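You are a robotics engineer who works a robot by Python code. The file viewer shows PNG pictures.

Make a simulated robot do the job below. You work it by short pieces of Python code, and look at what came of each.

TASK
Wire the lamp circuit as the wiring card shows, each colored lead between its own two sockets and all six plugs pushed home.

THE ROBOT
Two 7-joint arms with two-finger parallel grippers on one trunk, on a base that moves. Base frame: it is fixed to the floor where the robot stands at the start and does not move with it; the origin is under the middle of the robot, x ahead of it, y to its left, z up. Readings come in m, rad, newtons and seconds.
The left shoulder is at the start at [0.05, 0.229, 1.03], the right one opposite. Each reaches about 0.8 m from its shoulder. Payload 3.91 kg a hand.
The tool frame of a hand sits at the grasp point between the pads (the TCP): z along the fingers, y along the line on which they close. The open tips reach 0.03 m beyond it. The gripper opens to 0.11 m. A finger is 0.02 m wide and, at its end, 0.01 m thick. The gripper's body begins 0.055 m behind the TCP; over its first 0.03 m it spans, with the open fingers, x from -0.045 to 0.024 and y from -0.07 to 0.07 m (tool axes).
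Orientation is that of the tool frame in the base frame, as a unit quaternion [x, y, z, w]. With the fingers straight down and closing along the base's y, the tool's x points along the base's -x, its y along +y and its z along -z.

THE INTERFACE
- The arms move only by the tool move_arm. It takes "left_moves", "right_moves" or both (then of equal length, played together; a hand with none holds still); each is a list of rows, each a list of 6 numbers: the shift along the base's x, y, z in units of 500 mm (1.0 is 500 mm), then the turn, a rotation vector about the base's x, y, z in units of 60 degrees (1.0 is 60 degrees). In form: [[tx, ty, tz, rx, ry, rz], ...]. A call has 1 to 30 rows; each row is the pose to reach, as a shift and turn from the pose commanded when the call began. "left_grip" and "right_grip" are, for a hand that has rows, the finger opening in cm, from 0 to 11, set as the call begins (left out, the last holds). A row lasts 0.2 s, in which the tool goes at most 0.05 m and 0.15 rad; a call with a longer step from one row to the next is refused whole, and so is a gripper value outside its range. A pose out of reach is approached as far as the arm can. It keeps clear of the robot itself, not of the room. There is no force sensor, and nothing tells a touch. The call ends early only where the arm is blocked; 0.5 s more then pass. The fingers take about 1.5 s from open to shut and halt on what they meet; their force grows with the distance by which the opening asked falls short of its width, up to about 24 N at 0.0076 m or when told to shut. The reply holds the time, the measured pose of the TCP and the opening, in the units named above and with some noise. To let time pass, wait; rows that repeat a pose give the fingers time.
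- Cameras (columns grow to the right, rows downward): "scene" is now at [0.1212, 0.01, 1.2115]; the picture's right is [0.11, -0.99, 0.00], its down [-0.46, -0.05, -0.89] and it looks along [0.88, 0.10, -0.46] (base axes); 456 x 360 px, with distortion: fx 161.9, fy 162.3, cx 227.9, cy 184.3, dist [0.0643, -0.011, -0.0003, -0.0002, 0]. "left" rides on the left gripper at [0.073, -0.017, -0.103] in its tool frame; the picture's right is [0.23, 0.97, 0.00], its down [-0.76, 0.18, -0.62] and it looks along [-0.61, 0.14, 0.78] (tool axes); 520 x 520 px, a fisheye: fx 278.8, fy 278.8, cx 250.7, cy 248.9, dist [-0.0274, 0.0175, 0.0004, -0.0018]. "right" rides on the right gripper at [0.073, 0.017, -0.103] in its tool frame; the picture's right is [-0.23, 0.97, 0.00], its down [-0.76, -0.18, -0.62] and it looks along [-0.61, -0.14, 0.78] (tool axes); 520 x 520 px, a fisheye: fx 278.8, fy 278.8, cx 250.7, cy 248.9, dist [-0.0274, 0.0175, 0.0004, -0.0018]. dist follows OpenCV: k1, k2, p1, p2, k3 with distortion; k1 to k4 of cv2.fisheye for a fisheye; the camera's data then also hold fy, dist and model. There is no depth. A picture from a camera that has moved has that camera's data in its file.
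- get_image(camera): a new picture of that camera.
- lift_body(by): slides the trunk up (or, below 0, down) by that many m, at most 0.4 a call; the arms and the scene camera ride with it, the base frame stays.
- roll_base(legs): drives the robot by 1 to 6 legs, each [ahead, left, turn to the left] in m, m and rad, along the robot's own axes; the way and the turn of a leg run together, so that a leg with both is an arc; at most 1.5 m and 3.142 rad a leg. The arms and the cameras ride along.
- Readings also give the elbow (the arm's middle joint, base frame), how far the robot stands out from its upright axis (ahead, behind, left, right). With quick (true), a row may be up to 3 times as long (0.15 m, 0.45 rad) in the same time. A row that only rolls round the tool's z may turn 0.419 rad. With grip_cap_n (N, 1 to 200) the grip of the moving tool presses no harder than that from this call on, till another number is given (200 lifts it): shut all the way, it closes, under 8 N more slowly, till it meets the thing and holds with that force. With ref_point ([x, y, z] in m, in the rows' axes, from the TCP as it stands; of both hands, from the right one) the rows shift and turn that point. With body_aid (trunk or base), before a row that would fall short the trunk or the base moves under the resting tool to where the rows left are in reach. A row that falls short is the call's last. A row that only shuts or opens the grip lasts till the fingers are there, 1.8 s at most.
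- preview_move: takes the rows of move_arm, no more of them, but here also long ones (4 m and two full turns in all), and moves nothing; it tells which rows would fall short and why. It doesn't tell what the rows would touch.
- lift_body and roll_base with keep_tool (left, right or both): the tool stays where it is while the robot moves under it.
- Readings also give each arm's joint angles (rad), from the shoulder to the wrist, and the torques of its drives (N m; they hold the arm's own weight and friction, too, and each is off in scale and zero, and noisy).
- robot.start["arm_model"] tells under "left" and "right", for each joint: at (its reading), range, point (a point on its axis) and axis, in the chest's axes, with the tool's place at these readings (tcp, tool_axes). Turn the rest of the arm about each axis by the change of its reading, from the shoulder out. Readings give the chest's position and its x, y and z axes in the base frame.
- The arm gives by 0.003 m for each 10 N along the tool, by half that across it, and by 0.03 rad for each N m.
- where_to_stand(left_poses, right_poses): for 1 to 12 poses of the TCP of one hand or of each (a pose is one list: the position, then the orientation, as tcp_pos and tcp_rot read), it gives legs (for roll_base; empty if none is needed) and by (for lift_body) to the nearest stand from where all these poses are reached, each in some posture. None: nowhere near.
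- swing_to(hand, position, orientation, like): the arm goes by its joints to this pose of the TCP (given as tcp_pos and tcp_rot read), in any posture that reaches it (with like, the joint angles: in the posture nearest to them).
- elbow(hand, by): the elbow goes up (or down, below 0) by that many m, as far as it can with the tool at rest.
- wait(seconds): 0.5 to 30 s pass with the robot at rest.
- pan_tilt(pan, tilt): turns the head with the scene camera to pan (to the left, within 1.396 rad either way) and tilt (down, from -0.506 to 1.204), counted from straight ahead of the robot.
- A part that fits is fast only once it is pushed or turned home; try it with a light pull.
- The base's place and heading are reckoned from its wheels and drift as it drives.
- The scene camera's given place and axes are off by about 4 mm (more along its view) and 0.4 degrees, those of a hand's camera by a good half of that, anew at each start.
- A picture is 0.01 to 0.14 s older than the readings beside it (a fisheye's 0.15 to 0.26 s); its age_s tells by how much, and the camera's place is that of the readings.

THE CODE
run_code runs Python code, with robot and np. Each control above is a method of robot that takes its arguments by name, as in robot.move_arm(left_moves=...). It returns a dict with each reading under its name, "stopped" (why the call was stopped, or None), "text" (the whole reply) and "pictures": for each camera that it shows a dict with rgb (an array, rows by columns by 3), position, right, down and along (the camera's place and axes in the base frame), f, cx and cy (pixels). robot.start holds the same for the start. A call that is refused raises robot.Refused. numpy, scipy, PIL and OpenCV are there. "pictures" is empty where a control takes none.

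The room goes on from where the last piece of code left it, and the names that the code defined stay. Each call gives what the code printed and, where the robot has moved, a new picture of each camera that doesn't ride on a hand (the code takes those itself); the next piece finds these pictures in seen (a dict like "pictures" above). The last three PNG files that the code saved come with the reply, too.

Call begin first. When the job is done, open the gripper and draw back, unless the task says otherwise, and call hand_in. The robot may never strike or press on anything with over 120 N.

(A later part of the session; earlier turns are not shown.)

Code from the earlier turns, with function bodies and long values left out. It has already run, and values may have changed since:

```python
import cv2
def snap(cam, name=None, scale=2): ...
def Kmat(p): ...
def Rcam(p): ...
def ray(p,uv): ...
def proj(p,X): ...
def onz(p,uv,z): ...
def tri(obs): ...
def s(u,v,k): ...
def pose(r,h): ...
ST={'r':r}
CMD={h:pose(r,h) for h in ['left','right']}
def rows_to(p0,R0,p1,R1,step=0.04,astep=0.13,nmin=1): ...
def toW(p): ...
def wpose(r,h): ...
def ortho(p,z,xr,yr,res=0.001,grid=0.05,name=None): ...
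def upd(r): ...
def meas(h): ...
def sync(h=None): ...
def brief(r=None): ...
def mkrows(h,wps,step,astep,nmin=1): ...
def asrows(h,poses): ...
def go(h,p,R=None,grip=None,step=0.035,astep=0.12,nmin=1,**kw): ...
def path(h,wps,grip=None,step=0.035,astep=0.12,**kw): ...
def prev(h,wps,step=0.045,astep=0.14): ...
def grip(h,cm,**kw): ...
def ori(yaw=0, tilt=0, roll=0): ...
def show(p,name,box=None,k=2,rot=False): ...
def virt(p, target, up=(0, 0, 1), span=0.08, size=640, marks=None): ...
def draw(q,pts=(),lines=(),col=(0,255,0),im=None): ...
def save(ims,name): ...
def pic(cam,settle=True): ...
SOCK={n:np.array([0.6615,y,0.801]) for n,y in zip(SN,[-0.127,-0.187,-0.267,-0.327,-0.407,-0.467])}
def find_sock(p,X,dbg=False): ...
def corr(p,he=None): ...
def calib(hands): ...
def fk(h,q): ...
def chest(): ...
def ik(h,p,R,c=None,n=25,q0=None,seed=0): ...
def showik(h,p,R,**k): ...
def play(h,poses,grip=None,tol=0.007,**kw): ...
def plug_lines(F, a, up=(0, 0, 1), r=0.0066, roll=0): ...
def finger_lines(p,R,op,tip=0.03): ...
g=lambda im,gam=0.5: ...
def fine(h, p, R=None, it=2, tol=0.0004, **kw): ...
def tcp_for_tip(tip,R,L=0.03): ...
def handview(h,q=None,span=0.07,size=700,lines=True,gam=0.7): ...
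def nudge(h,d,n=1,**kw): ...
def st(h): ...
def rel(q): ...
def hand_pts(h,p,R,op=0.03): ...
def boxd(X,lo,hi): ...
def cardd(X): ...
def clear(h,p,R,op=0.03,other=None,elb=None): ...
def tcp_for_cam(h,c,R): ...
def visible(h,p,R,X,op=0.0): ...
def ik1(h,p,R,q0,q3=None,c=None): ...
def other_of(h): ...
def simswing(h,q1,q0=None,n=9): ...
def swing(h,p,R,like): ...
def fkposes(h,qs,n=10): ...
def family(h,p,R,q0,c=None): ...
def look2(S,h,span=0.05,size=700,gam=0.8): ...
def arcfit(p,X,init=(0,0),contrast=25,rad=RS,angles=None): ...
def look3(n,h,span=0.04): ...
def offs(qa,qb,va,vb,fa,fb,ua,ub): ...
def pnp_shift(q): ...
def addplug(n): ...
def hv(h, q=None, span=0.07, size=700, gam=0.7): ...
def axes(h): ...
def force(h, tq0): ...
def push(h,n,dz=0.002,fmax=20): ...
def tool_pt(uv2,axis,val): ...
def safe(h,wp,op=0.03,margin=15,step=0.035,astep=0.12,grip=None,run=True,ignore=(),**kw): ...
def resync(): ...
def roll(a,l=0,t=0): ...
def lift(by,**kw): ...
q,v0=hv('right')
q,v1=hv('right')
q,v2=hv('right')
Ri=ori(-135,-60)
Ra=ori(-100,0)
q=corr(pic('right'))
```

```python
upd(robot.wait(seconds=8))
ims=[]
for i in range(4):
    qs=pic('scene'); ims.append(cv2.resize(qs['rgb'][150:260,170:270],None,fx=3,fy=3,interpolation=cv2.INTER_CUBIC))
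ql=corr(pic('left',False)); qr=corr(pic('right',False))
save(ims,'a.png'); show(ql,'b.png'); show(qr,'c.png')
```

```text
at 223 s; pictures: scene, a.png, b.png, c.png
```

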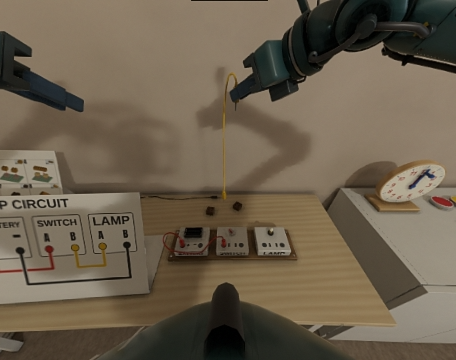

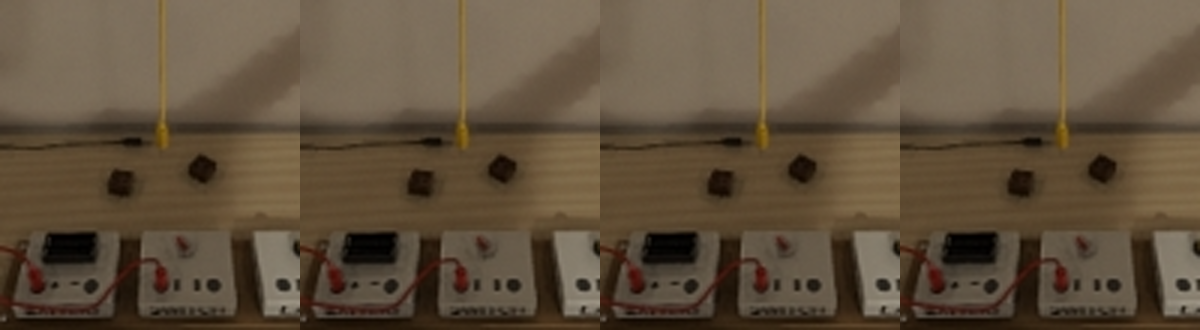

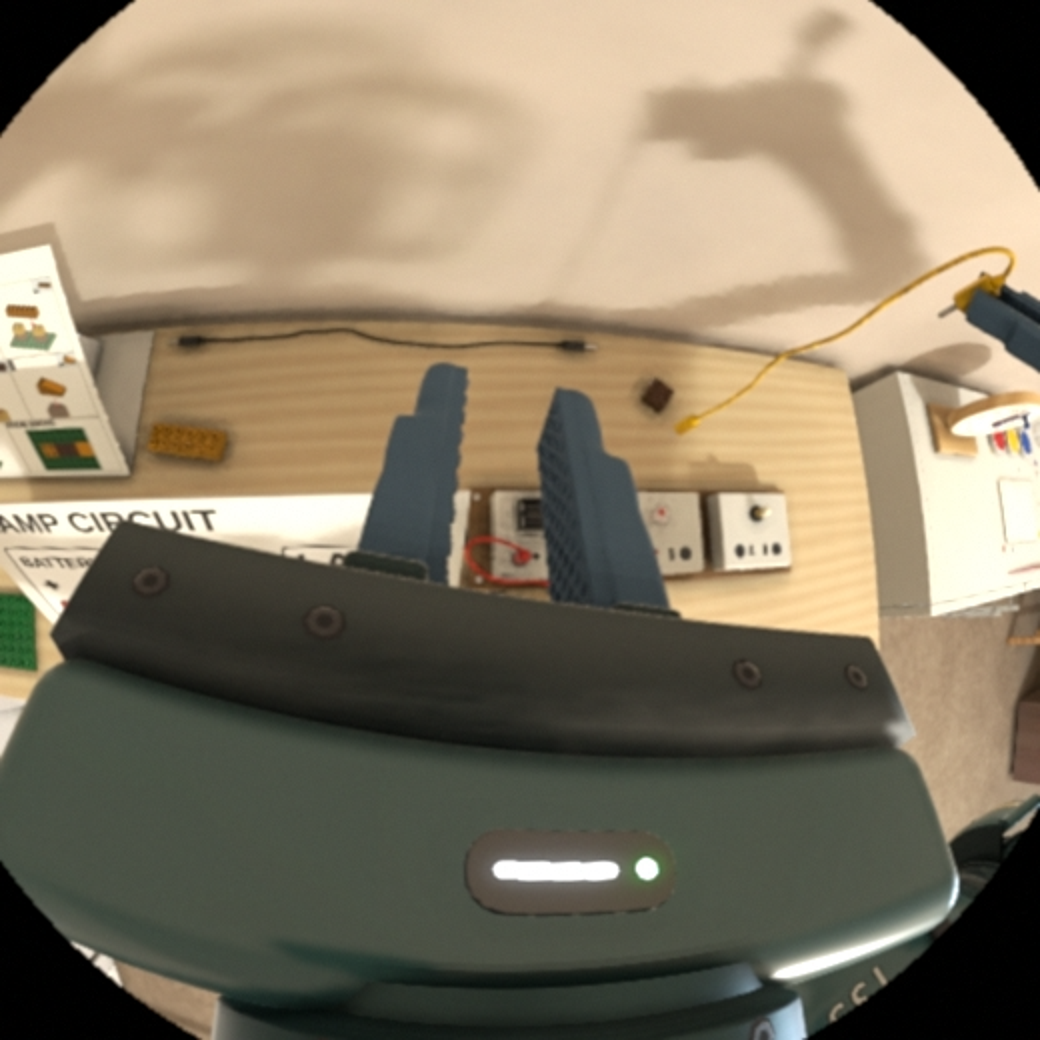

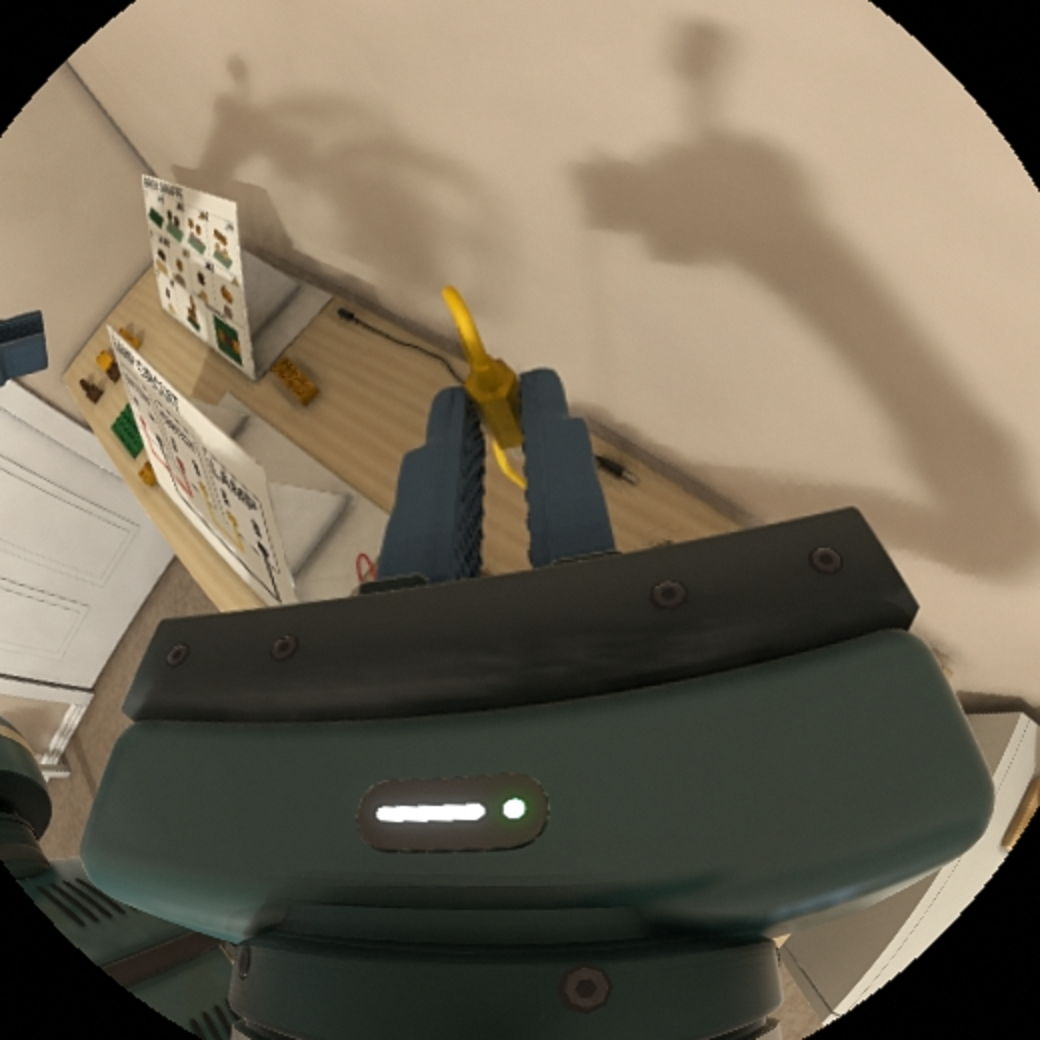

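```python
X,e=tri([(qs,(170+163/3-.33,150+137/3-.33)),(ql,s(686,425,2))]); print(X,e, X-(CMD['right'][0]+CMD['right'][1].apply([0,0,0.03])))
print('wall shadow',tri([(ql,s(650,92,2)),(qr,s(573,167,2))]),tri([(ql,s(822,27,2)),(qr,s(702,50,2))]))
safe('right',[(CMD['right'][0]+np.array([0,-0.02,0.05]),Ri)],step=0.01)
roll(-0.10); brief()
```

```text
[ 0.7745 -0.2673  0.928 ] [array([ 0.4, -0.5]), array([-0.8,  0.8])] [ 0.0146  0.0318 -0.3122]
wall shadow (array([ 0.9752, -0.166 ,  1.1399]), [array([-0. ,  0.5]), array([ 0.1, -0.5])]) (array([ 0.9757, -0.2575,  1.2538]), [array([-0.1,  0.4]), array([ 0.1, -0.7])])
right every row is in reach {'wall': 186, 'hand': 225, 'card': 339, 'red': 370}
roll None [0.2333, -0.2156, 0.335]
left p [ 0.5408 -0.0209  1.2595] z [ 0.7584 -0.138  -0.637 ] x [ 0.6279 -0.1074  0.7709] op 0.0217 elb [0.2599 0.2372 1.2484] q [2.524, 1.278, -1.693, 2.236, -1.497, 1.408, 0.84] err [ 0.2 -0.4 -0.5] [0. 0. 0.]
right p [ 0.6411 -0.3374  1.3046] z [ 0.6105  0.6158 -0.498 ] x [0.3525 0.3518 0.8672] op 0.0127 elb [ 0.403  -0.7078  1.2853] q [2.115, 0.745, -1.454, 1.81, -1.463, 0.956, 0.464] err [ 0.6  0.9 -0.8] [0. 0. 0.]
chest [ 0.1493 -0.2817  1.1584] t 226.7 stopped None
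at 227 s; pictures: scene
```

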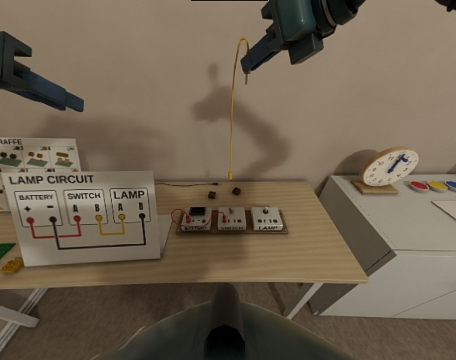

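```python
lift(-0.12,keep_tool='right'); brief()
for yi in (-15,-5,5):
    R_=ori(180+yi,-60); p_=tcp_for_tip(SOCK['swB']+[0,0,0.015],R_); print(yi,clear('left',p_,R_,0.024)); 
    for q3 in (-2.3,-2.1): print('   ',ik1('left',p_,R_,[1.6,0.1,-2.1,1.8,-2.4,1.4,2.0],q3))
```

```text
lift None 1.0389 [-0.259, 0.244]
left p [ 0.5417 -0.0207  1.1409] z [ 0.7584 -0.138  -0.637 ] x [ 0.6279 -0.1074  0.7709] op 0.0217 elb [0.2641 0.24   1.1272] q [2.525, 1.276, -1.695, 2.234, -1.496, 1.408, 0.84] err [ 0.5  0.4 -0.2] [0. 0. 0.]
right p [ 0.6413 -0.3373  1.3047] z [ 0.6105  0.6158 -0.498 ] x [0.3525 0.3518 0.8672] op 0.0127 elb [ 0.4084 -0.6582  1.2169] q [2.267, 0.569, -1.354, 1.417, -1.278, 1.182, 0.288] err [ 0.6  0.9 -0.8] [0. 0. 0.]
chest [ 0.1494 -0.2822  1.0389] t 232.4 stopped None
-15 {'mods': 7, 'red': 11, 'plug swA': 20, 'toggle': 27}
    (array([ 1.9391,  0.0157, -2.3   ,  1.9636, -2.6694,  1.1527,  2.2631]), np.float64(4.789013864059315e-15), np.float64(0.1929659326276032))
    (array([ 1.7312,  0.1671, -2.1   ,  1.9636, -2.7472,  1.2643,  2.0068]), np.float64(1.9054241649630554e-10), np.float64(0.11514590885504727))
-5 {'mods': 7, 'red': 24, 'plug swA': 25, 'toggle': 30}
    (array([ 1.9682, -0.1132, -2.3   ,  1.8947, -2.4748,  1.2503,  2.3511]), np.float64(3.5092810770608677e-10), np.float64(0.26563000000000025))
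    (array([ 1.7471,  0.0485, -2.1   ,  1.8947, -2.6128,  1.4098,  2.1113]), np.float64(1.1880100210478727e-12), np.float64(0.24956555418552284))
5 {'mods': 7, 'red': 29, 'plug swA': 30, 'toggle': 33}
    (array([ 1.9882, -0.2299, -2.3   ,  1.7966, -2.2737,  1.3175,  2.41  ]), np.float64(2.5774729313143773e-10), np.float64(0.17154744987740836))
    (array([ 1.7597, -0.0644, -2.1   ,  1.7966, -2.4648,  1.5196,  2.2013]), np.float64(6.759198282144363e-12), np.float64(0.3370130177944276))
at 232 s; pictures: scene
```

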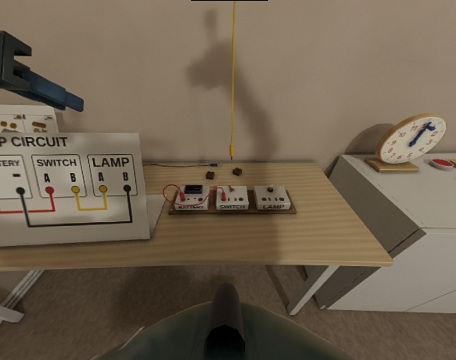

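```python
Hp=np.array([0.674,-0.287,0.978])
RL=ori(180-3,-60); R0=ori(180-50,-75)
safe('left',[((0.55,-0.12,1.08),ori(180-25,-60)),(tcp_for_tip(Hp+[-0.04,0.05,-0.035],R0),R0)],grip=5.0,op=0.05)
upd(robot.wait(seconds=3))
q1=corr(pic('left'))
safe('left',[(tcp_for_tip(Hp+[-0.06,0.003,-0.02],RL),RL)],op=0.05,step=0.02)
q2=corr(pic('left'))
v1=virt(q1,Hp,span=0.1,size=700); v2=virt(q2,Hp,span=0.1,size=700)
save([v1['rgb'],v2['rgb']],'a.png'); show(q2,'b.png'); brief()
```

```text
left every row is in reach {'red': 38, 'card': 45, 'plug bat+': 70, 'plug swA': 85}
left every row is in reach {'red': 50, 'card': 70, 'plug bat+': 84, 'plug swA': 85}
left p [ 0.5876 -0.282   0.971 ] z [ 0.8672 -0.0435 -0.4961] x [ 0.4956 -0.0217  0.8683] op 0.0496 elb [0.4988 0.0167 1.0687] q [1.651, 0.288, -1.557, 2.189, -2.517, 1.803, 1.726] err [-0.4  0.7 -2. ] [-0.003 -0.004  0.004]
right p [ 0.6402 -0.3379  1.3061] z [ 0.6106  0.6152 -0.4988] x [0.3537 0.3517 0.8667] op 0.0127 elb [ 0.4051 -0.6626  1.2185] q [2.262, 0.578, -1.356, 1.436, -1.285, 1.173, 0.295] err [-0.6  0.3  0.6] [-0.     0.001 -0.001]
chest [ 0.1478 -0.2817  1.0433] t 241.5 stopped None
at 242 s; pictures: scene, a.png, b.png
```

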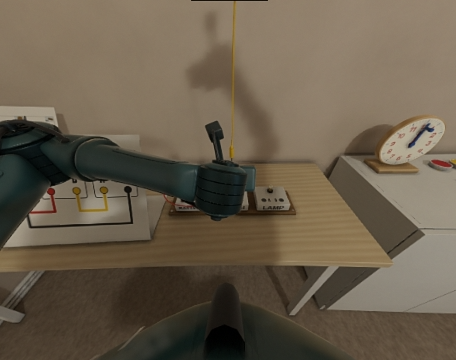

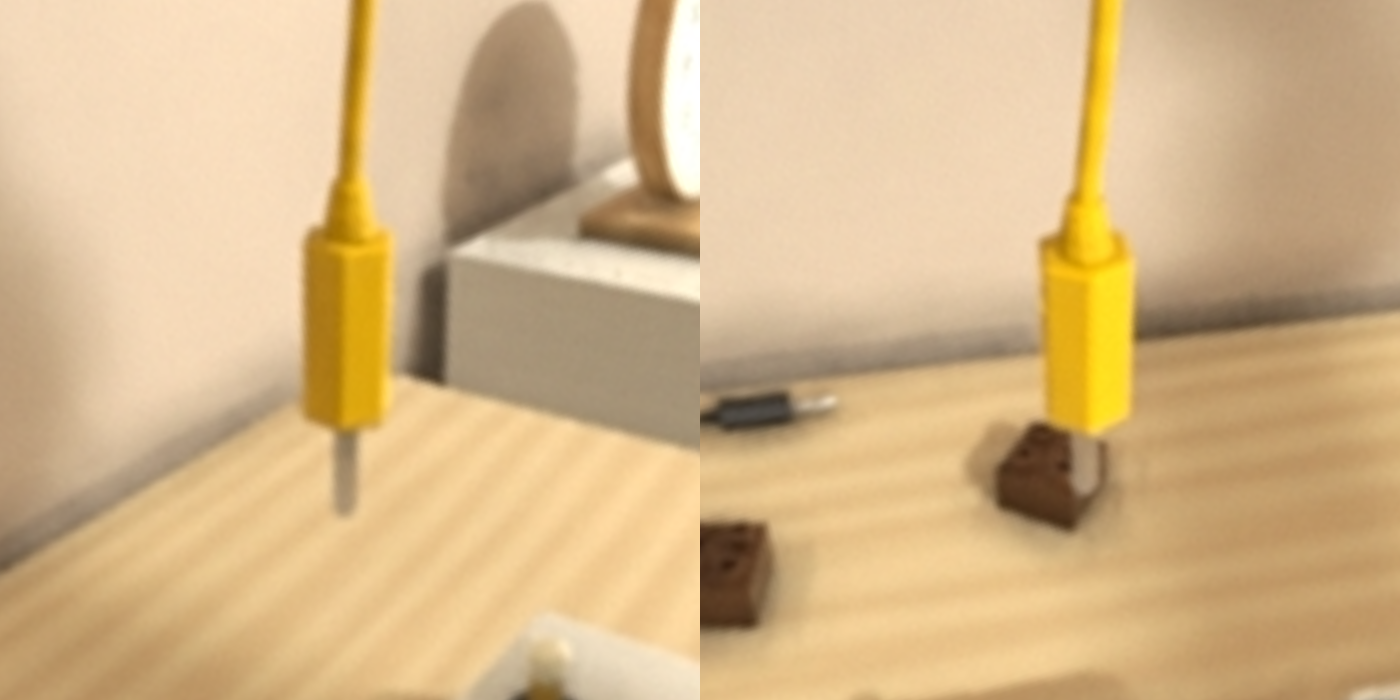

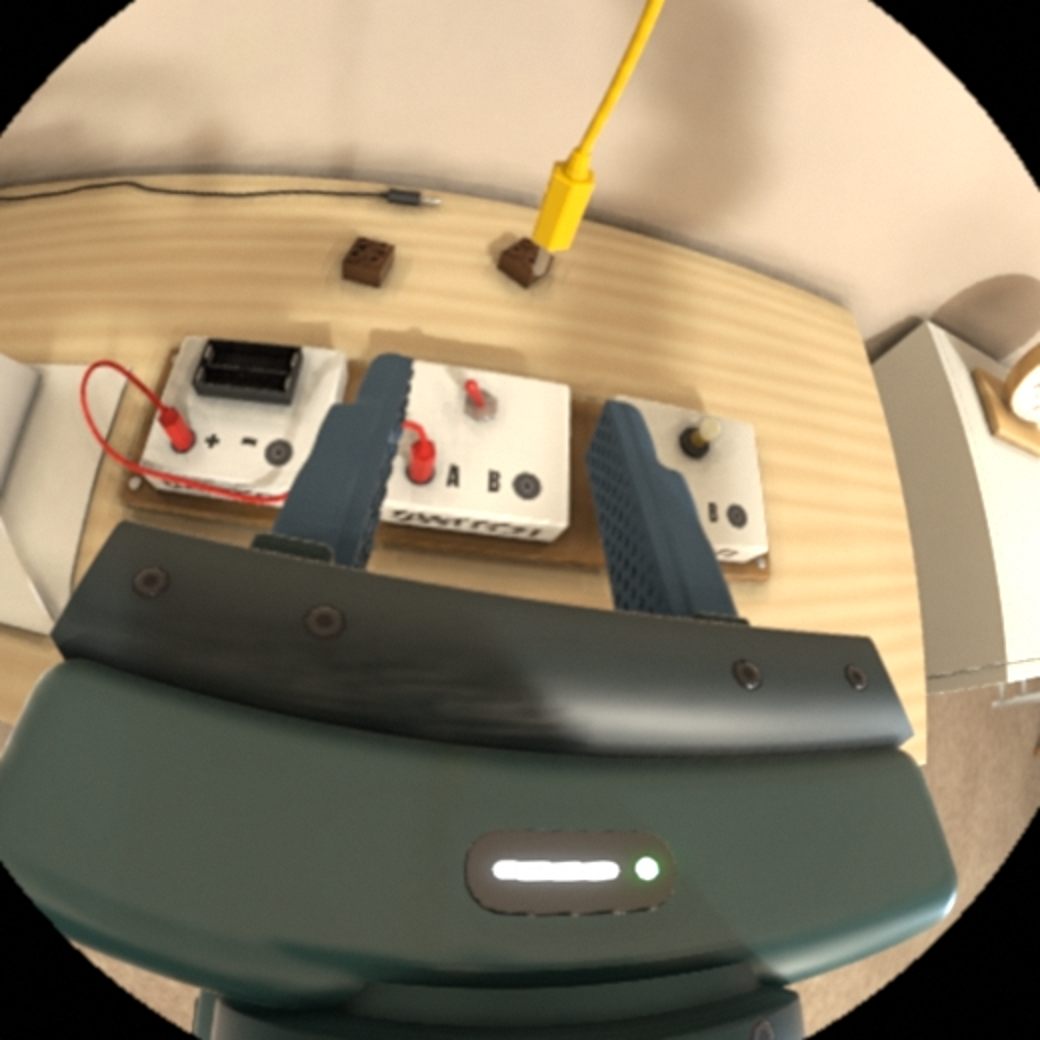

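```python
Xr,e1=tri([(v1,(349,236)),(v2,(387,253))]); Xf,e2=tri([(v1,(345,420)),(v2,(387,418))]); Xt,e3=tri([(v1,(344,514)),(v2,(385,490))])
print(Xr,Xf,Xt,e1,e2,e3,(Xt-Xr)/np.linalg.norm(Xt-Xr),np.linalg.norm(Xt-Xr))
hd,lf=axes('left')
G=(Xr+Xf)/2+[0,0,0.002]+0.002*hd
st('left')
go('left',tcp_for_tip(G-0.03*hd,RL),RL,step=0.012,grip=3.2)
go('left',tcp_for_tip(G,RL),RL,step=0.008); st('left')
q,v=hv('left')
save([v['rgb'],draw(v,lines=plug_lines(Xf,Xt-Xr,up=hd,r=0.007)+finger_lines(*q['tcp'],ST['r']['left_opening']))],'a.png')
```

```text
[ 0.6776 -0.2928  0.9922] [ 0.6784 -0.2935  0.9622] [ 0.679  -0.2937  0.946 ] [array([2.4, 4.2]), array([-0.8, -5. ])] [array([4.3, 6.5]), array([-1. , -7.6])] [array([2.9, 4.2]), array([-0.6, -4.9])] [ 0.0302 -0.0182 -0.9994] 0.046241817842668606
left meas [ 587.6 -282.   971. ] err [-0.4  0.7 -2. ] [-0.003 -0.004  0.004] op 0.0496 tq [11.34, 1.06, 5.9, -0.7, -0.83, 0.24, -0.4]
left meas [ 653.8 -291.6  994.1] err [-0.3  0.4 -0.1] [-0.002 -0.003  0.002] op 0.0317 tq [12.44, 0.18, 6.01, -1.15, -0.98, 0.3, -0.39]
at 244 s; pictures: scene, a.png
```

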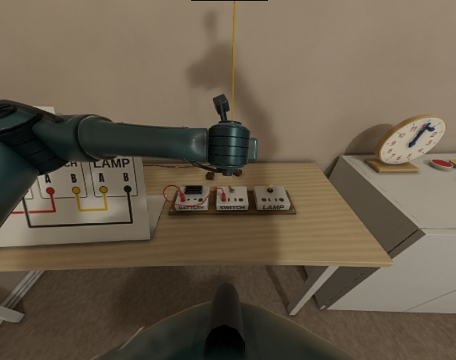

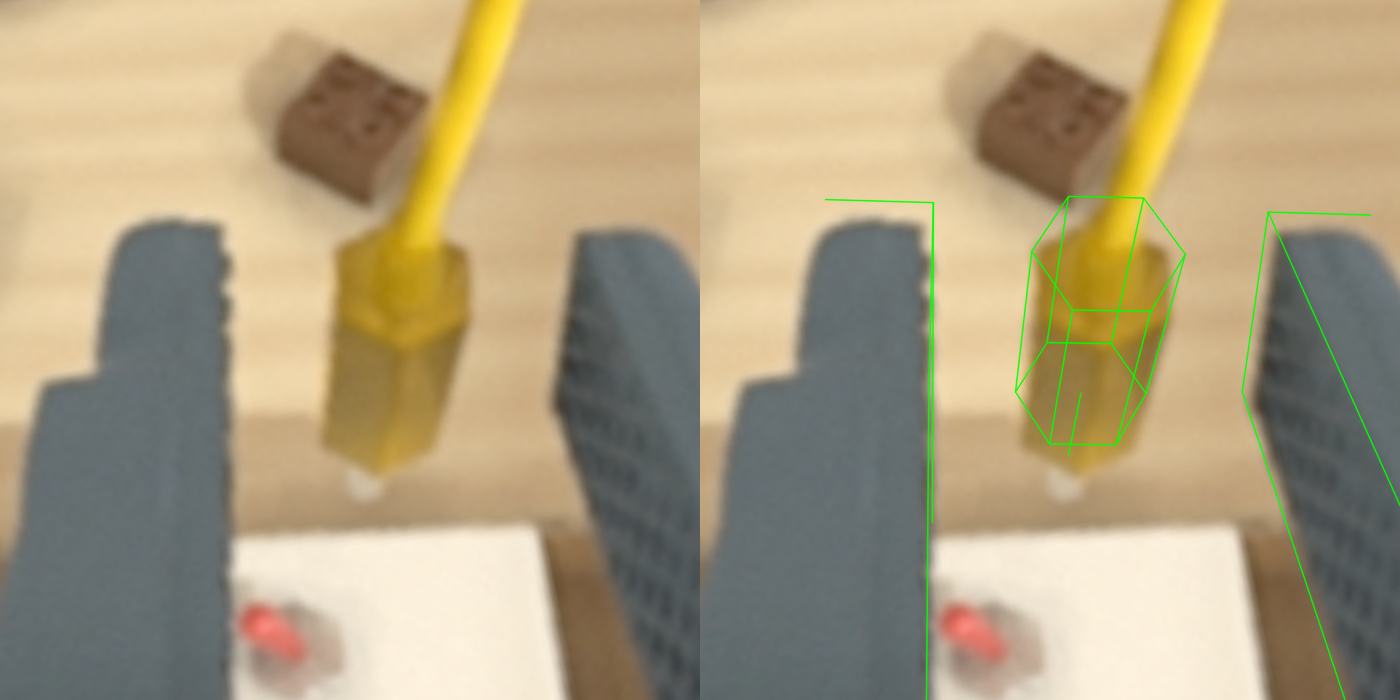

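```python
nudge('left',-0.0008*hd+[0,0,-0.0008],1)
grip('left',0); st('left')
q,v=hv('left')
Ro=ori(-180+62,-75)
ok=safe('right',[(tcp_for_tip((0.665,-0.40,1.15),Ri),Ri),(tcp_for_tip((0.655,-0.44,0.96),Ro),Ro)],step=0.02,op=0.014)
brief()
qr=corr(pic('right')); q,v2=hv('left')
p,R=CMD['left']; tip=p+R.apply([0,0,0.03])
vb=virt(qr,tip-[0,0,0.008],span=0.07,size=700)
save([v['rgb'][:,120:580],v2['rgb'][:,120:580],g(vb['rgb'],0.7)[:,120:580]],'a.png'); show(qr,'b.png')
```

```text
left meas [ 652.9 -292.   993.5] err [-0.4 -0.1  0.1] [-0.003 -0.004  0.004] op 0.0111 tq [12.6, 0.54, 6.26, -1.09, -0.92, 0.22, -0.41]
right every row is in reach {'hand': 64, 'bulb': 117, 'mods': 145, 'board': 168}
left p [ 0.6531 -0.292   0.9937] z [ 0.8672 -0.0435 -0.4961] x [ 0.4956 -0.0217  0.8683] op 0.0111 elb [0.494  0.0174 1.0897] q [1.737, 0.29, -1.566, 1.958, -2.452, 1.604, 1.607] err [-0.2 -0.1  0.3] [-0.003 -0.004  0.004]
right p [ 0.6433 -0.466   0.9653] z [ 0.4526  0.8527 -0.2609] x [0.126  0.2285 0.9654] op 0.0127 elb [ 0.3148 -0.8012  1.0124] q [1.285, 1.255, -1.312, 1.943, -0.716, 0.489, -0.988] err [ 1.9 -0.4 -2.5] [ 0.     0.005 -0.   ]
chest [ 0.1492 -0.2826  1.039 ] t 251.1 stopped None
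at 252 s; pictures: scene, a.png, b.png
```

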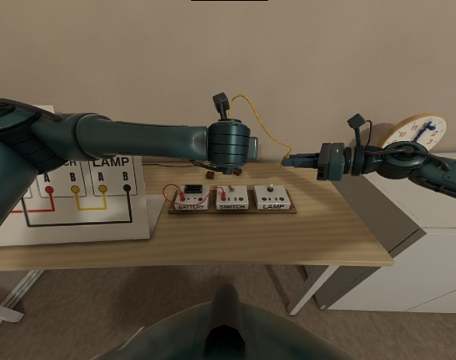

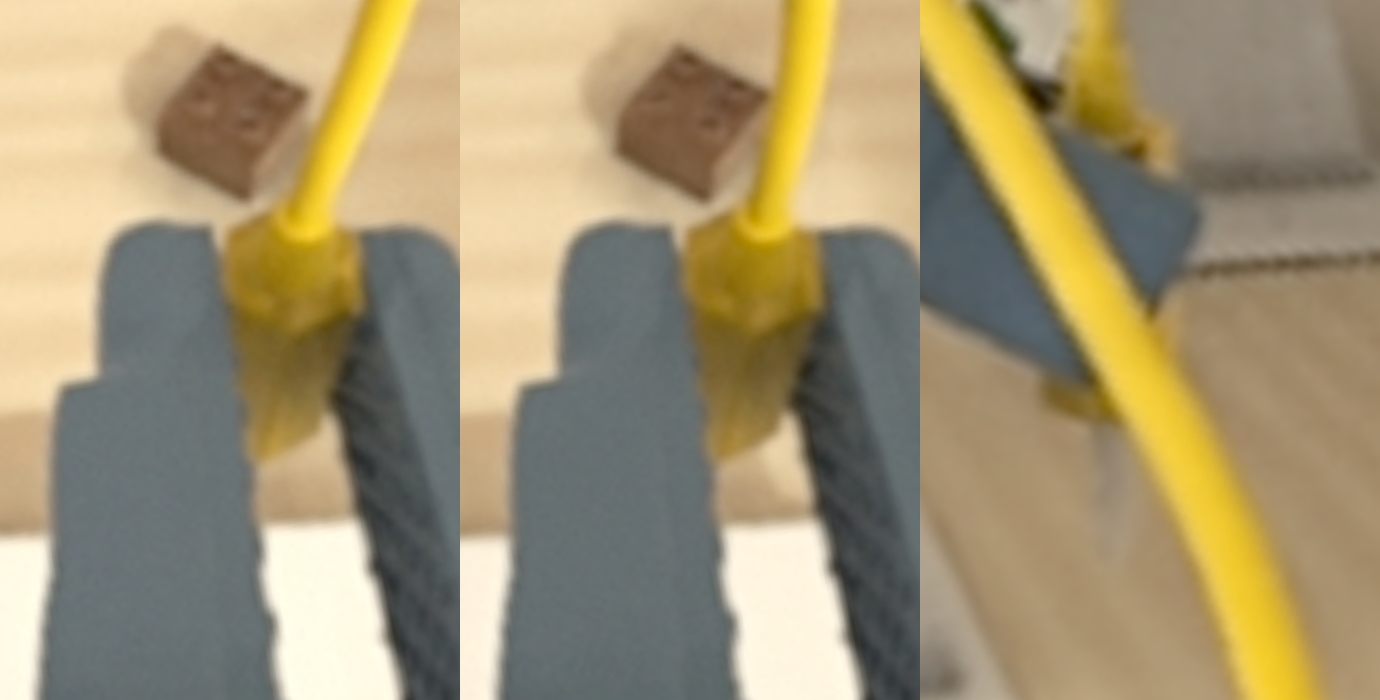

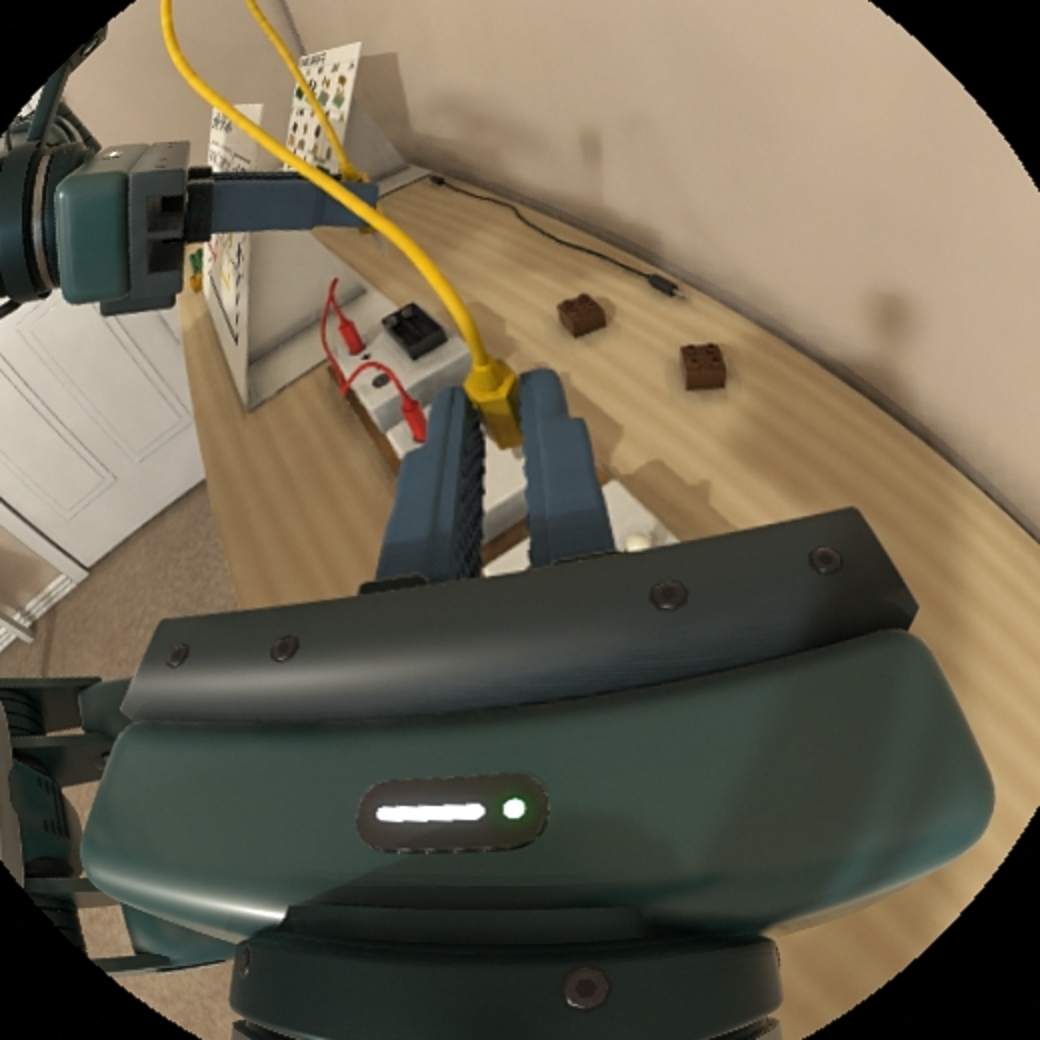

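```python
Ro=ori(-180+62,-85); po=tcp_for_cam('right',(0.615,-0.575,0.96),Ro)
safe('left',[(tcp_for_tip(SOCK['swB']+[0.005,0.01,0.12],RL),RL)],step=0.02,op=0.012)
safe('right',[(po,Ro)],step=0.02,op=0.014)
safe('left',[(tcp_for_tip(SOCK['swB']+[0.0,0,0.07],RL),RL),(tcp_for_tip(SOCK['swB']+[0.001,0,0.045],RL),RL)],step=0.012,op=0.012,margin=10)
brief()
qa,qb,va,vb,fa,fb=look3('swB','left',0.06)
show(qa,'b.png'); show(qb,'c.png')
```

```text
left every row is in reach {'red': 44, 'plug swA': 63, 'hand': 71, 'toggle': 90}
right every row is in reach {'bulb': 41, 'mods': 61, 'board': 70, 'hand': 76}
left every row is in reach {'red': 31, 'plug swA': 32, 'mods': 37, 'toggle': 38}
left p [ 0.6349 -0.3246  0.8632] z [ 0.8663 -0.0432 -0.4976] x [ 0.4971 -0.022   0.8674] op 0.0111 elb [ 0.5067 -0.0259  1.0373] q [1.553, 0.141, -1.847, 1.894, -2.71, 1.564, 1.869] err [ 0.6 -0.1  0.5] [-0.003 -0.003  0.004]
right p [ 0.6461 -0.4808  0.8764] z [ 0.4683  0.8792 -0.088 ] x [0.039  0.0789 0.9961] op 0.0127 elb [ 0.2982 -0.7879  0.9478] q [0.7, 1.162, -0.988, 1.789, -0.257, 0.522, -1.74] err [ 0.9  1.3 -1.9] [-0.002 -0.002 -0.001]
chest [ 0.1482 -0.2812  1.0463] t 257.3 stopped None
sock [0.0588 0.2188 0.    ] 31 [343.2757 373.065 ]
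sock [0.354  1.7026 0.    ] 72 [350.0206 414.5998]
at 258 s; pictures: scene, a.png, b.png, c.png
```

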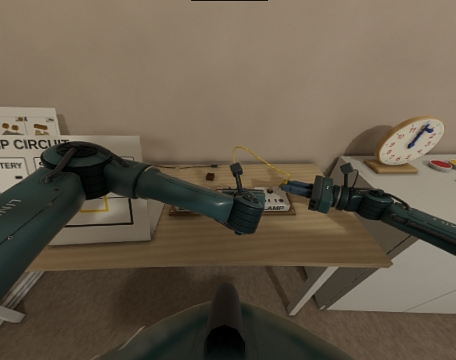

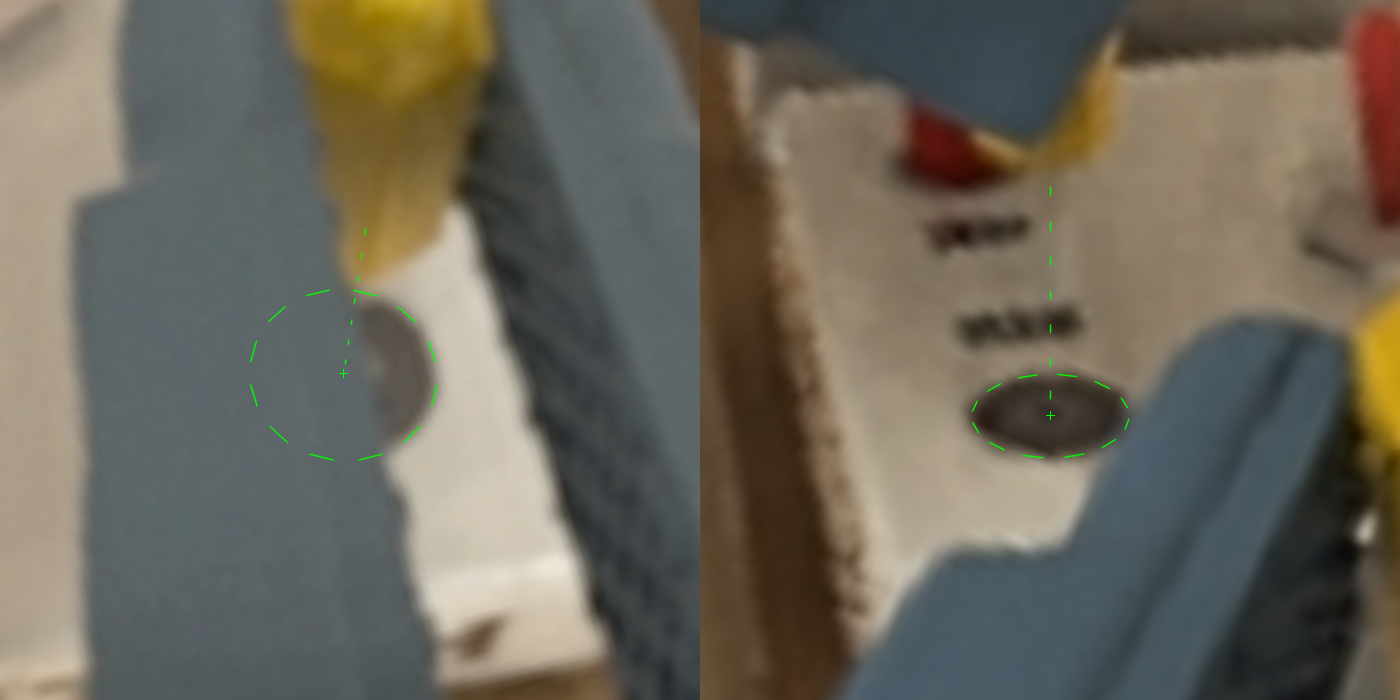

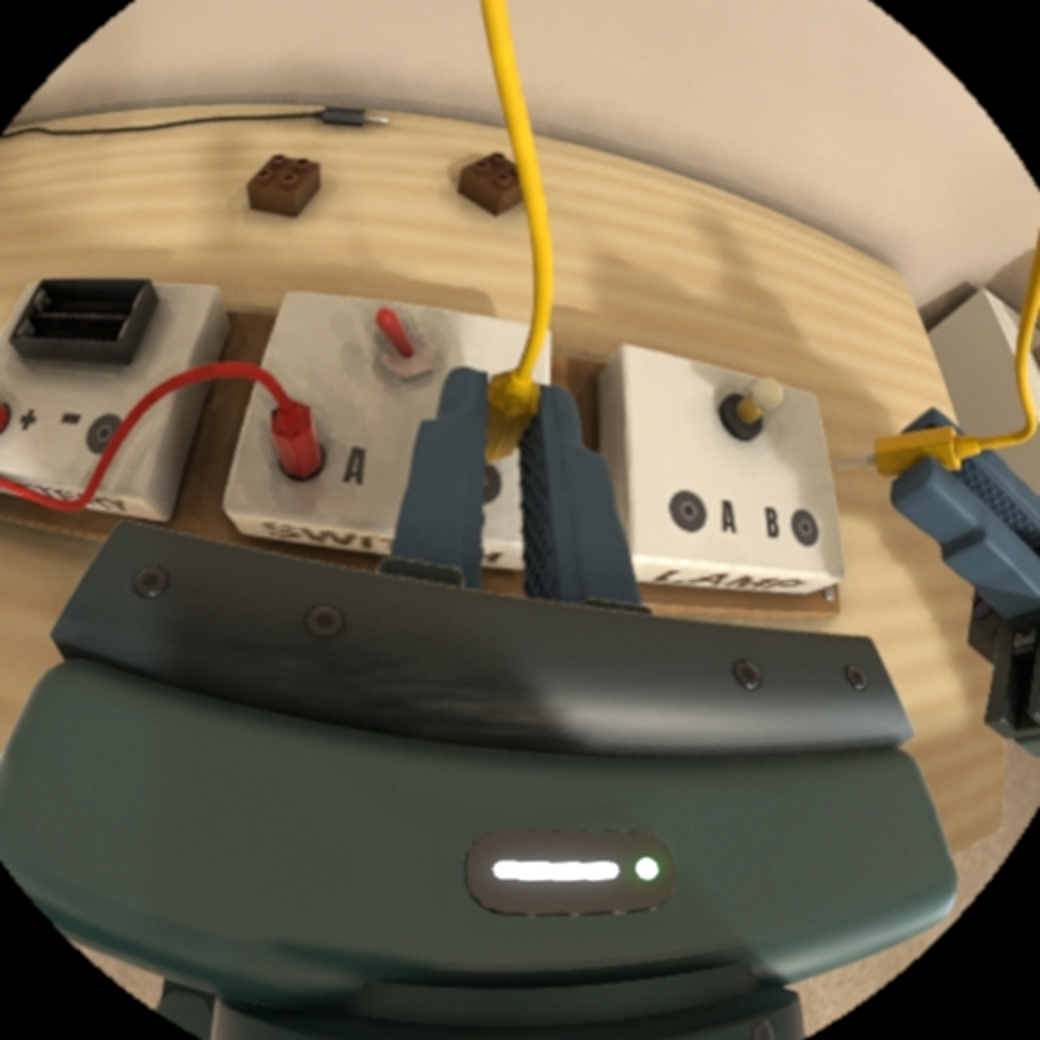

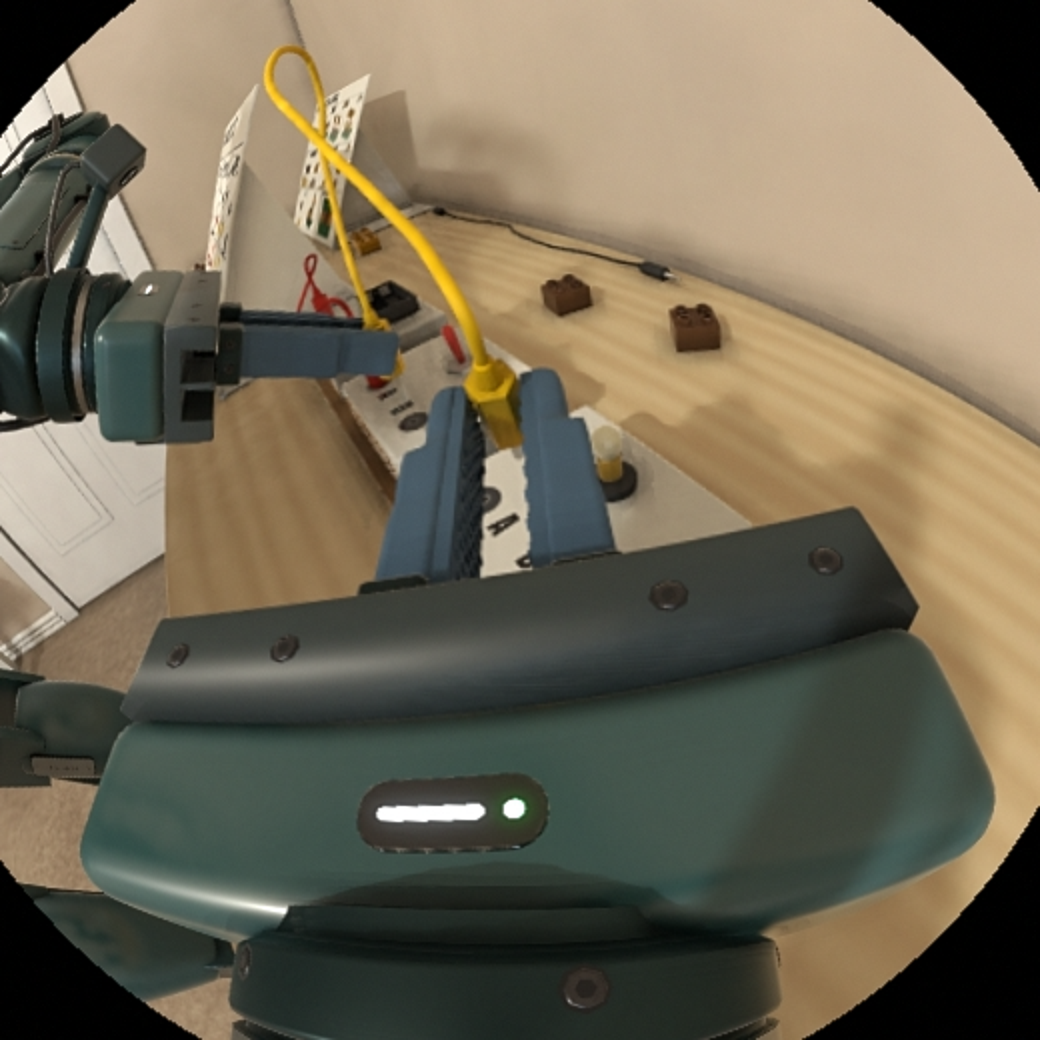

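```python
hd,lf=axes('left')
nudge('left',-0.0008*lf+[0,0,-0.010],4); st('left')
PV=np.array([0,0])
def own_pin(qa,va,uv_hv):
    # pin's tip, given in the camera-fixed view, carried into the view va
    _,v=hv(qa['cam'],dict(qa,**{k:qa[k] for k in()})) if False else (None,None)
    Rc=Rcam(qa); h=qa['cam']; d=np.array([0.03 if h=='right' else -0.03,-0.145,1.0]); d/=np.linalg.norm(d)
    v=virt(qa,qa['position']+Rc@d*0.152,up=Rc@np.array([-0.18 if h=='right' else 0.18,-1,0]),span=0.07,size=700)
    return proj(va,qa['position']+ray(v,uv_hv))
qa,qb,va,vb,fa,fb=look3('swB','left',0.04)
print('pin expected at',own_pin(qa,va,(360,472)),'vertex',own_pin(qa,va,(382,460)))
```

```text
left meas [ 634.5 -325.8  852.6] err [ 0.3 -0.6 -0.1] [-0.003 -0.003  0.004] op 0.0111 tq [12.64, 0.23, 6.01, -0.06, -0.76, 0.43, -0.43]
sock [-0.1312  0.1456  0.    ] 25 [342.1513 389.57  ]
sock [0.2727 1.7615 0.    ] 65 [348.9993 446.8337]
pin expected at [346.4541 367.598 ] vertex [388.4945 340.2001]
at 261 s; pictures: scene, a.png
```

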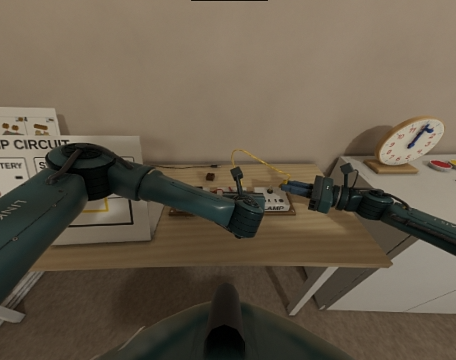

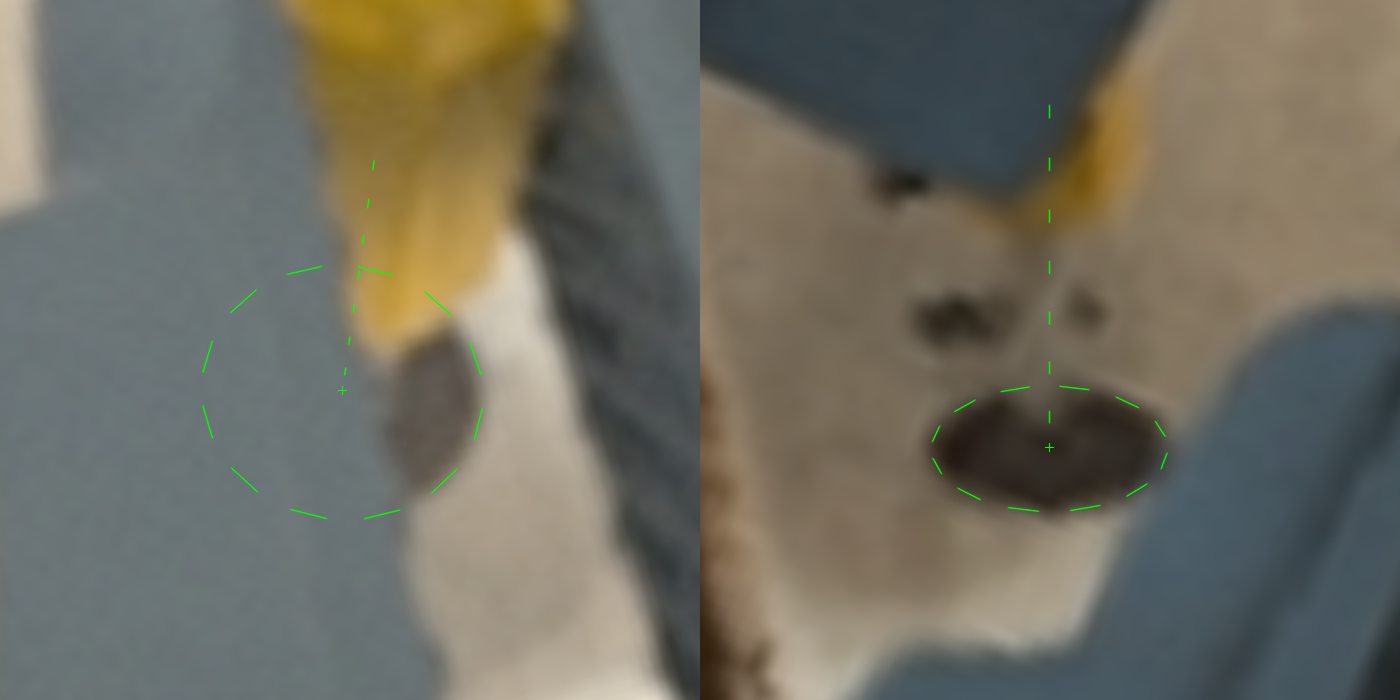

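```python
nudge('left',0.0003*hd+[0,0,-0.001],2); upd(robot.wait(seconds=0.5))
TQ0=np.array(ST['r']['left_joint torques'])
push('left',4,fmax=7)
qa,qb,va,vb,fa,fb=look3('swB','left',0.05)
```

```text
cmd z 849.7 meas 849.5 F [-1.2  1.2  1.3] op 0.0111 None
cmd z 847.7 meas 846.1 F [0.4 0.7 0.9] op 0.0111 None
cmd z 845.7 meas 844.8 F [ 1.9 -0.1 -0.1] op 0.0111 None
cmd z 843.7 meas 845.5 F [-1.1  1.3  3. ] op 0.0111 None
sock [-1.2112 -0.6532  0.    ] 22 [356.6172 395.2809]
sock [0.3081 1.8336 0.    ] 63 [349.3041 426.8699]
at 265 s; pictures: scene, a.png
```

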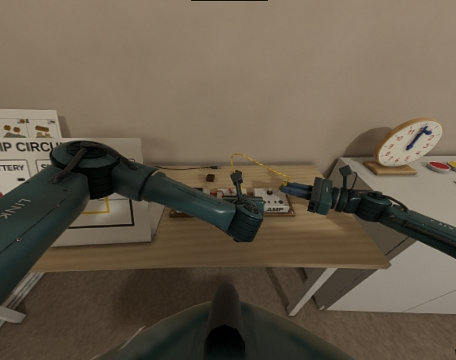

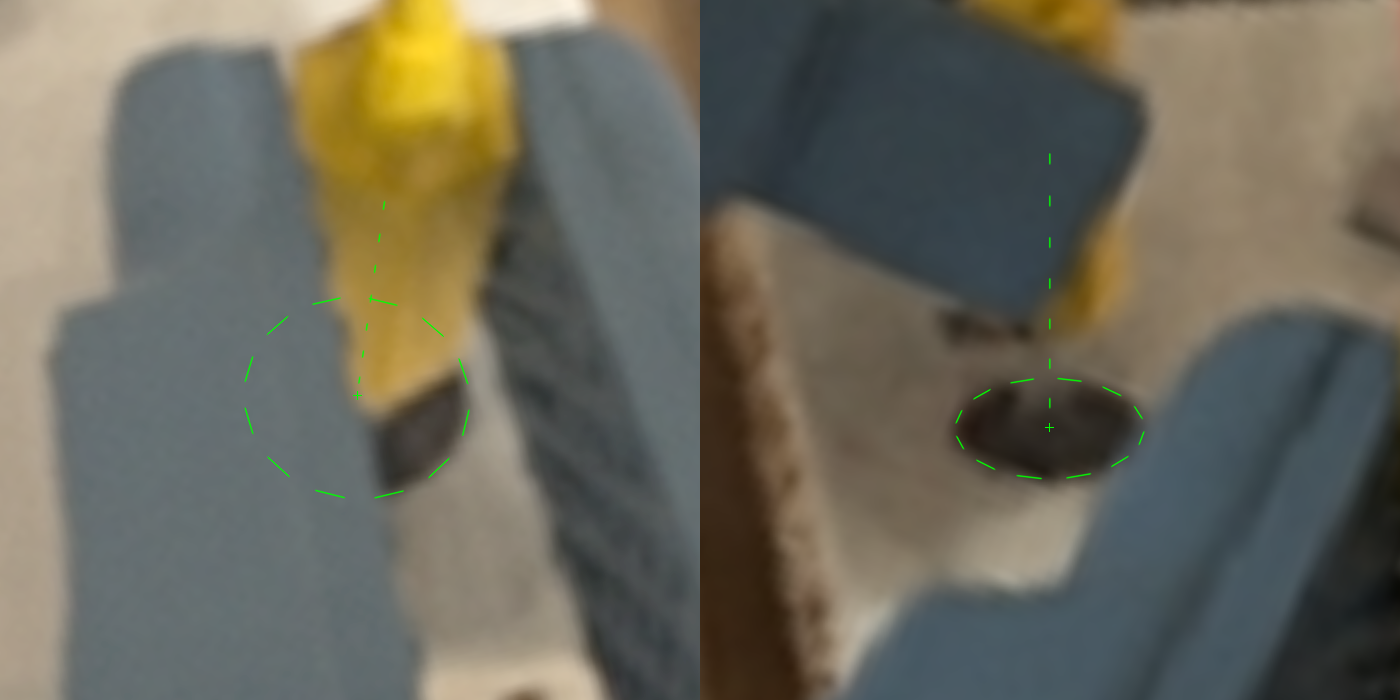

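```python
push('left',11,fmax=17); print(ST['r']['left_joint angles'],ST['r']['chest position'])
qa,qb,va,vb,fa,fb=look3('swB','left',0.05)
```

```text
cmd z 841.7 meas 840.9 F [0.6 0.7 3.3] op 0.0111 None
cmd z 839.7 meas 840.1 F [-0.5  0.6  4. ] op 0.0111 None
cmd z 837.7 meas 838.7 F [ 2.8 -0.8  2.5] op 0.0111 None
cmd z 835.7 meas 838.4 F [2.1 0.1 4.9] op 0.0111 None
cmd z 833.7 meas 838.3 F [ 2.6 -0.   5.1] op 0.0111 None
cmd z 831.7 meas 836.7 F [0.3 0.5 7.5] op 0.0111 None
cmd z 829.7 meas 834.4 F [ 0.9  0.1 10. ] op 0.0111 None
cmd z 827.7 meas 829.9 F [0.2 1.1 9.3] op 0.0111 None
cmd z 825.7 meas 829.7 F [ 0.  -0.4 12.8] op 0.0111 None
cmd z 823.7 meas 829.7 F [-1.   1.4 14.9] op 0.0111 None
cmd z 821.7 meas 829.6 F [-1.1  2.  18.2] op 0.0111 None
force limit
[1.532, 0.091, -1.981, 1.838, -2.773, 1.52, 1.991] [0.2319, -0.2164, 1.057]
sock [ 4.9864 -2.7748  0.    ] 8 [411.7853 449.7465]
at 273 s; pictures: scene, a.png
```

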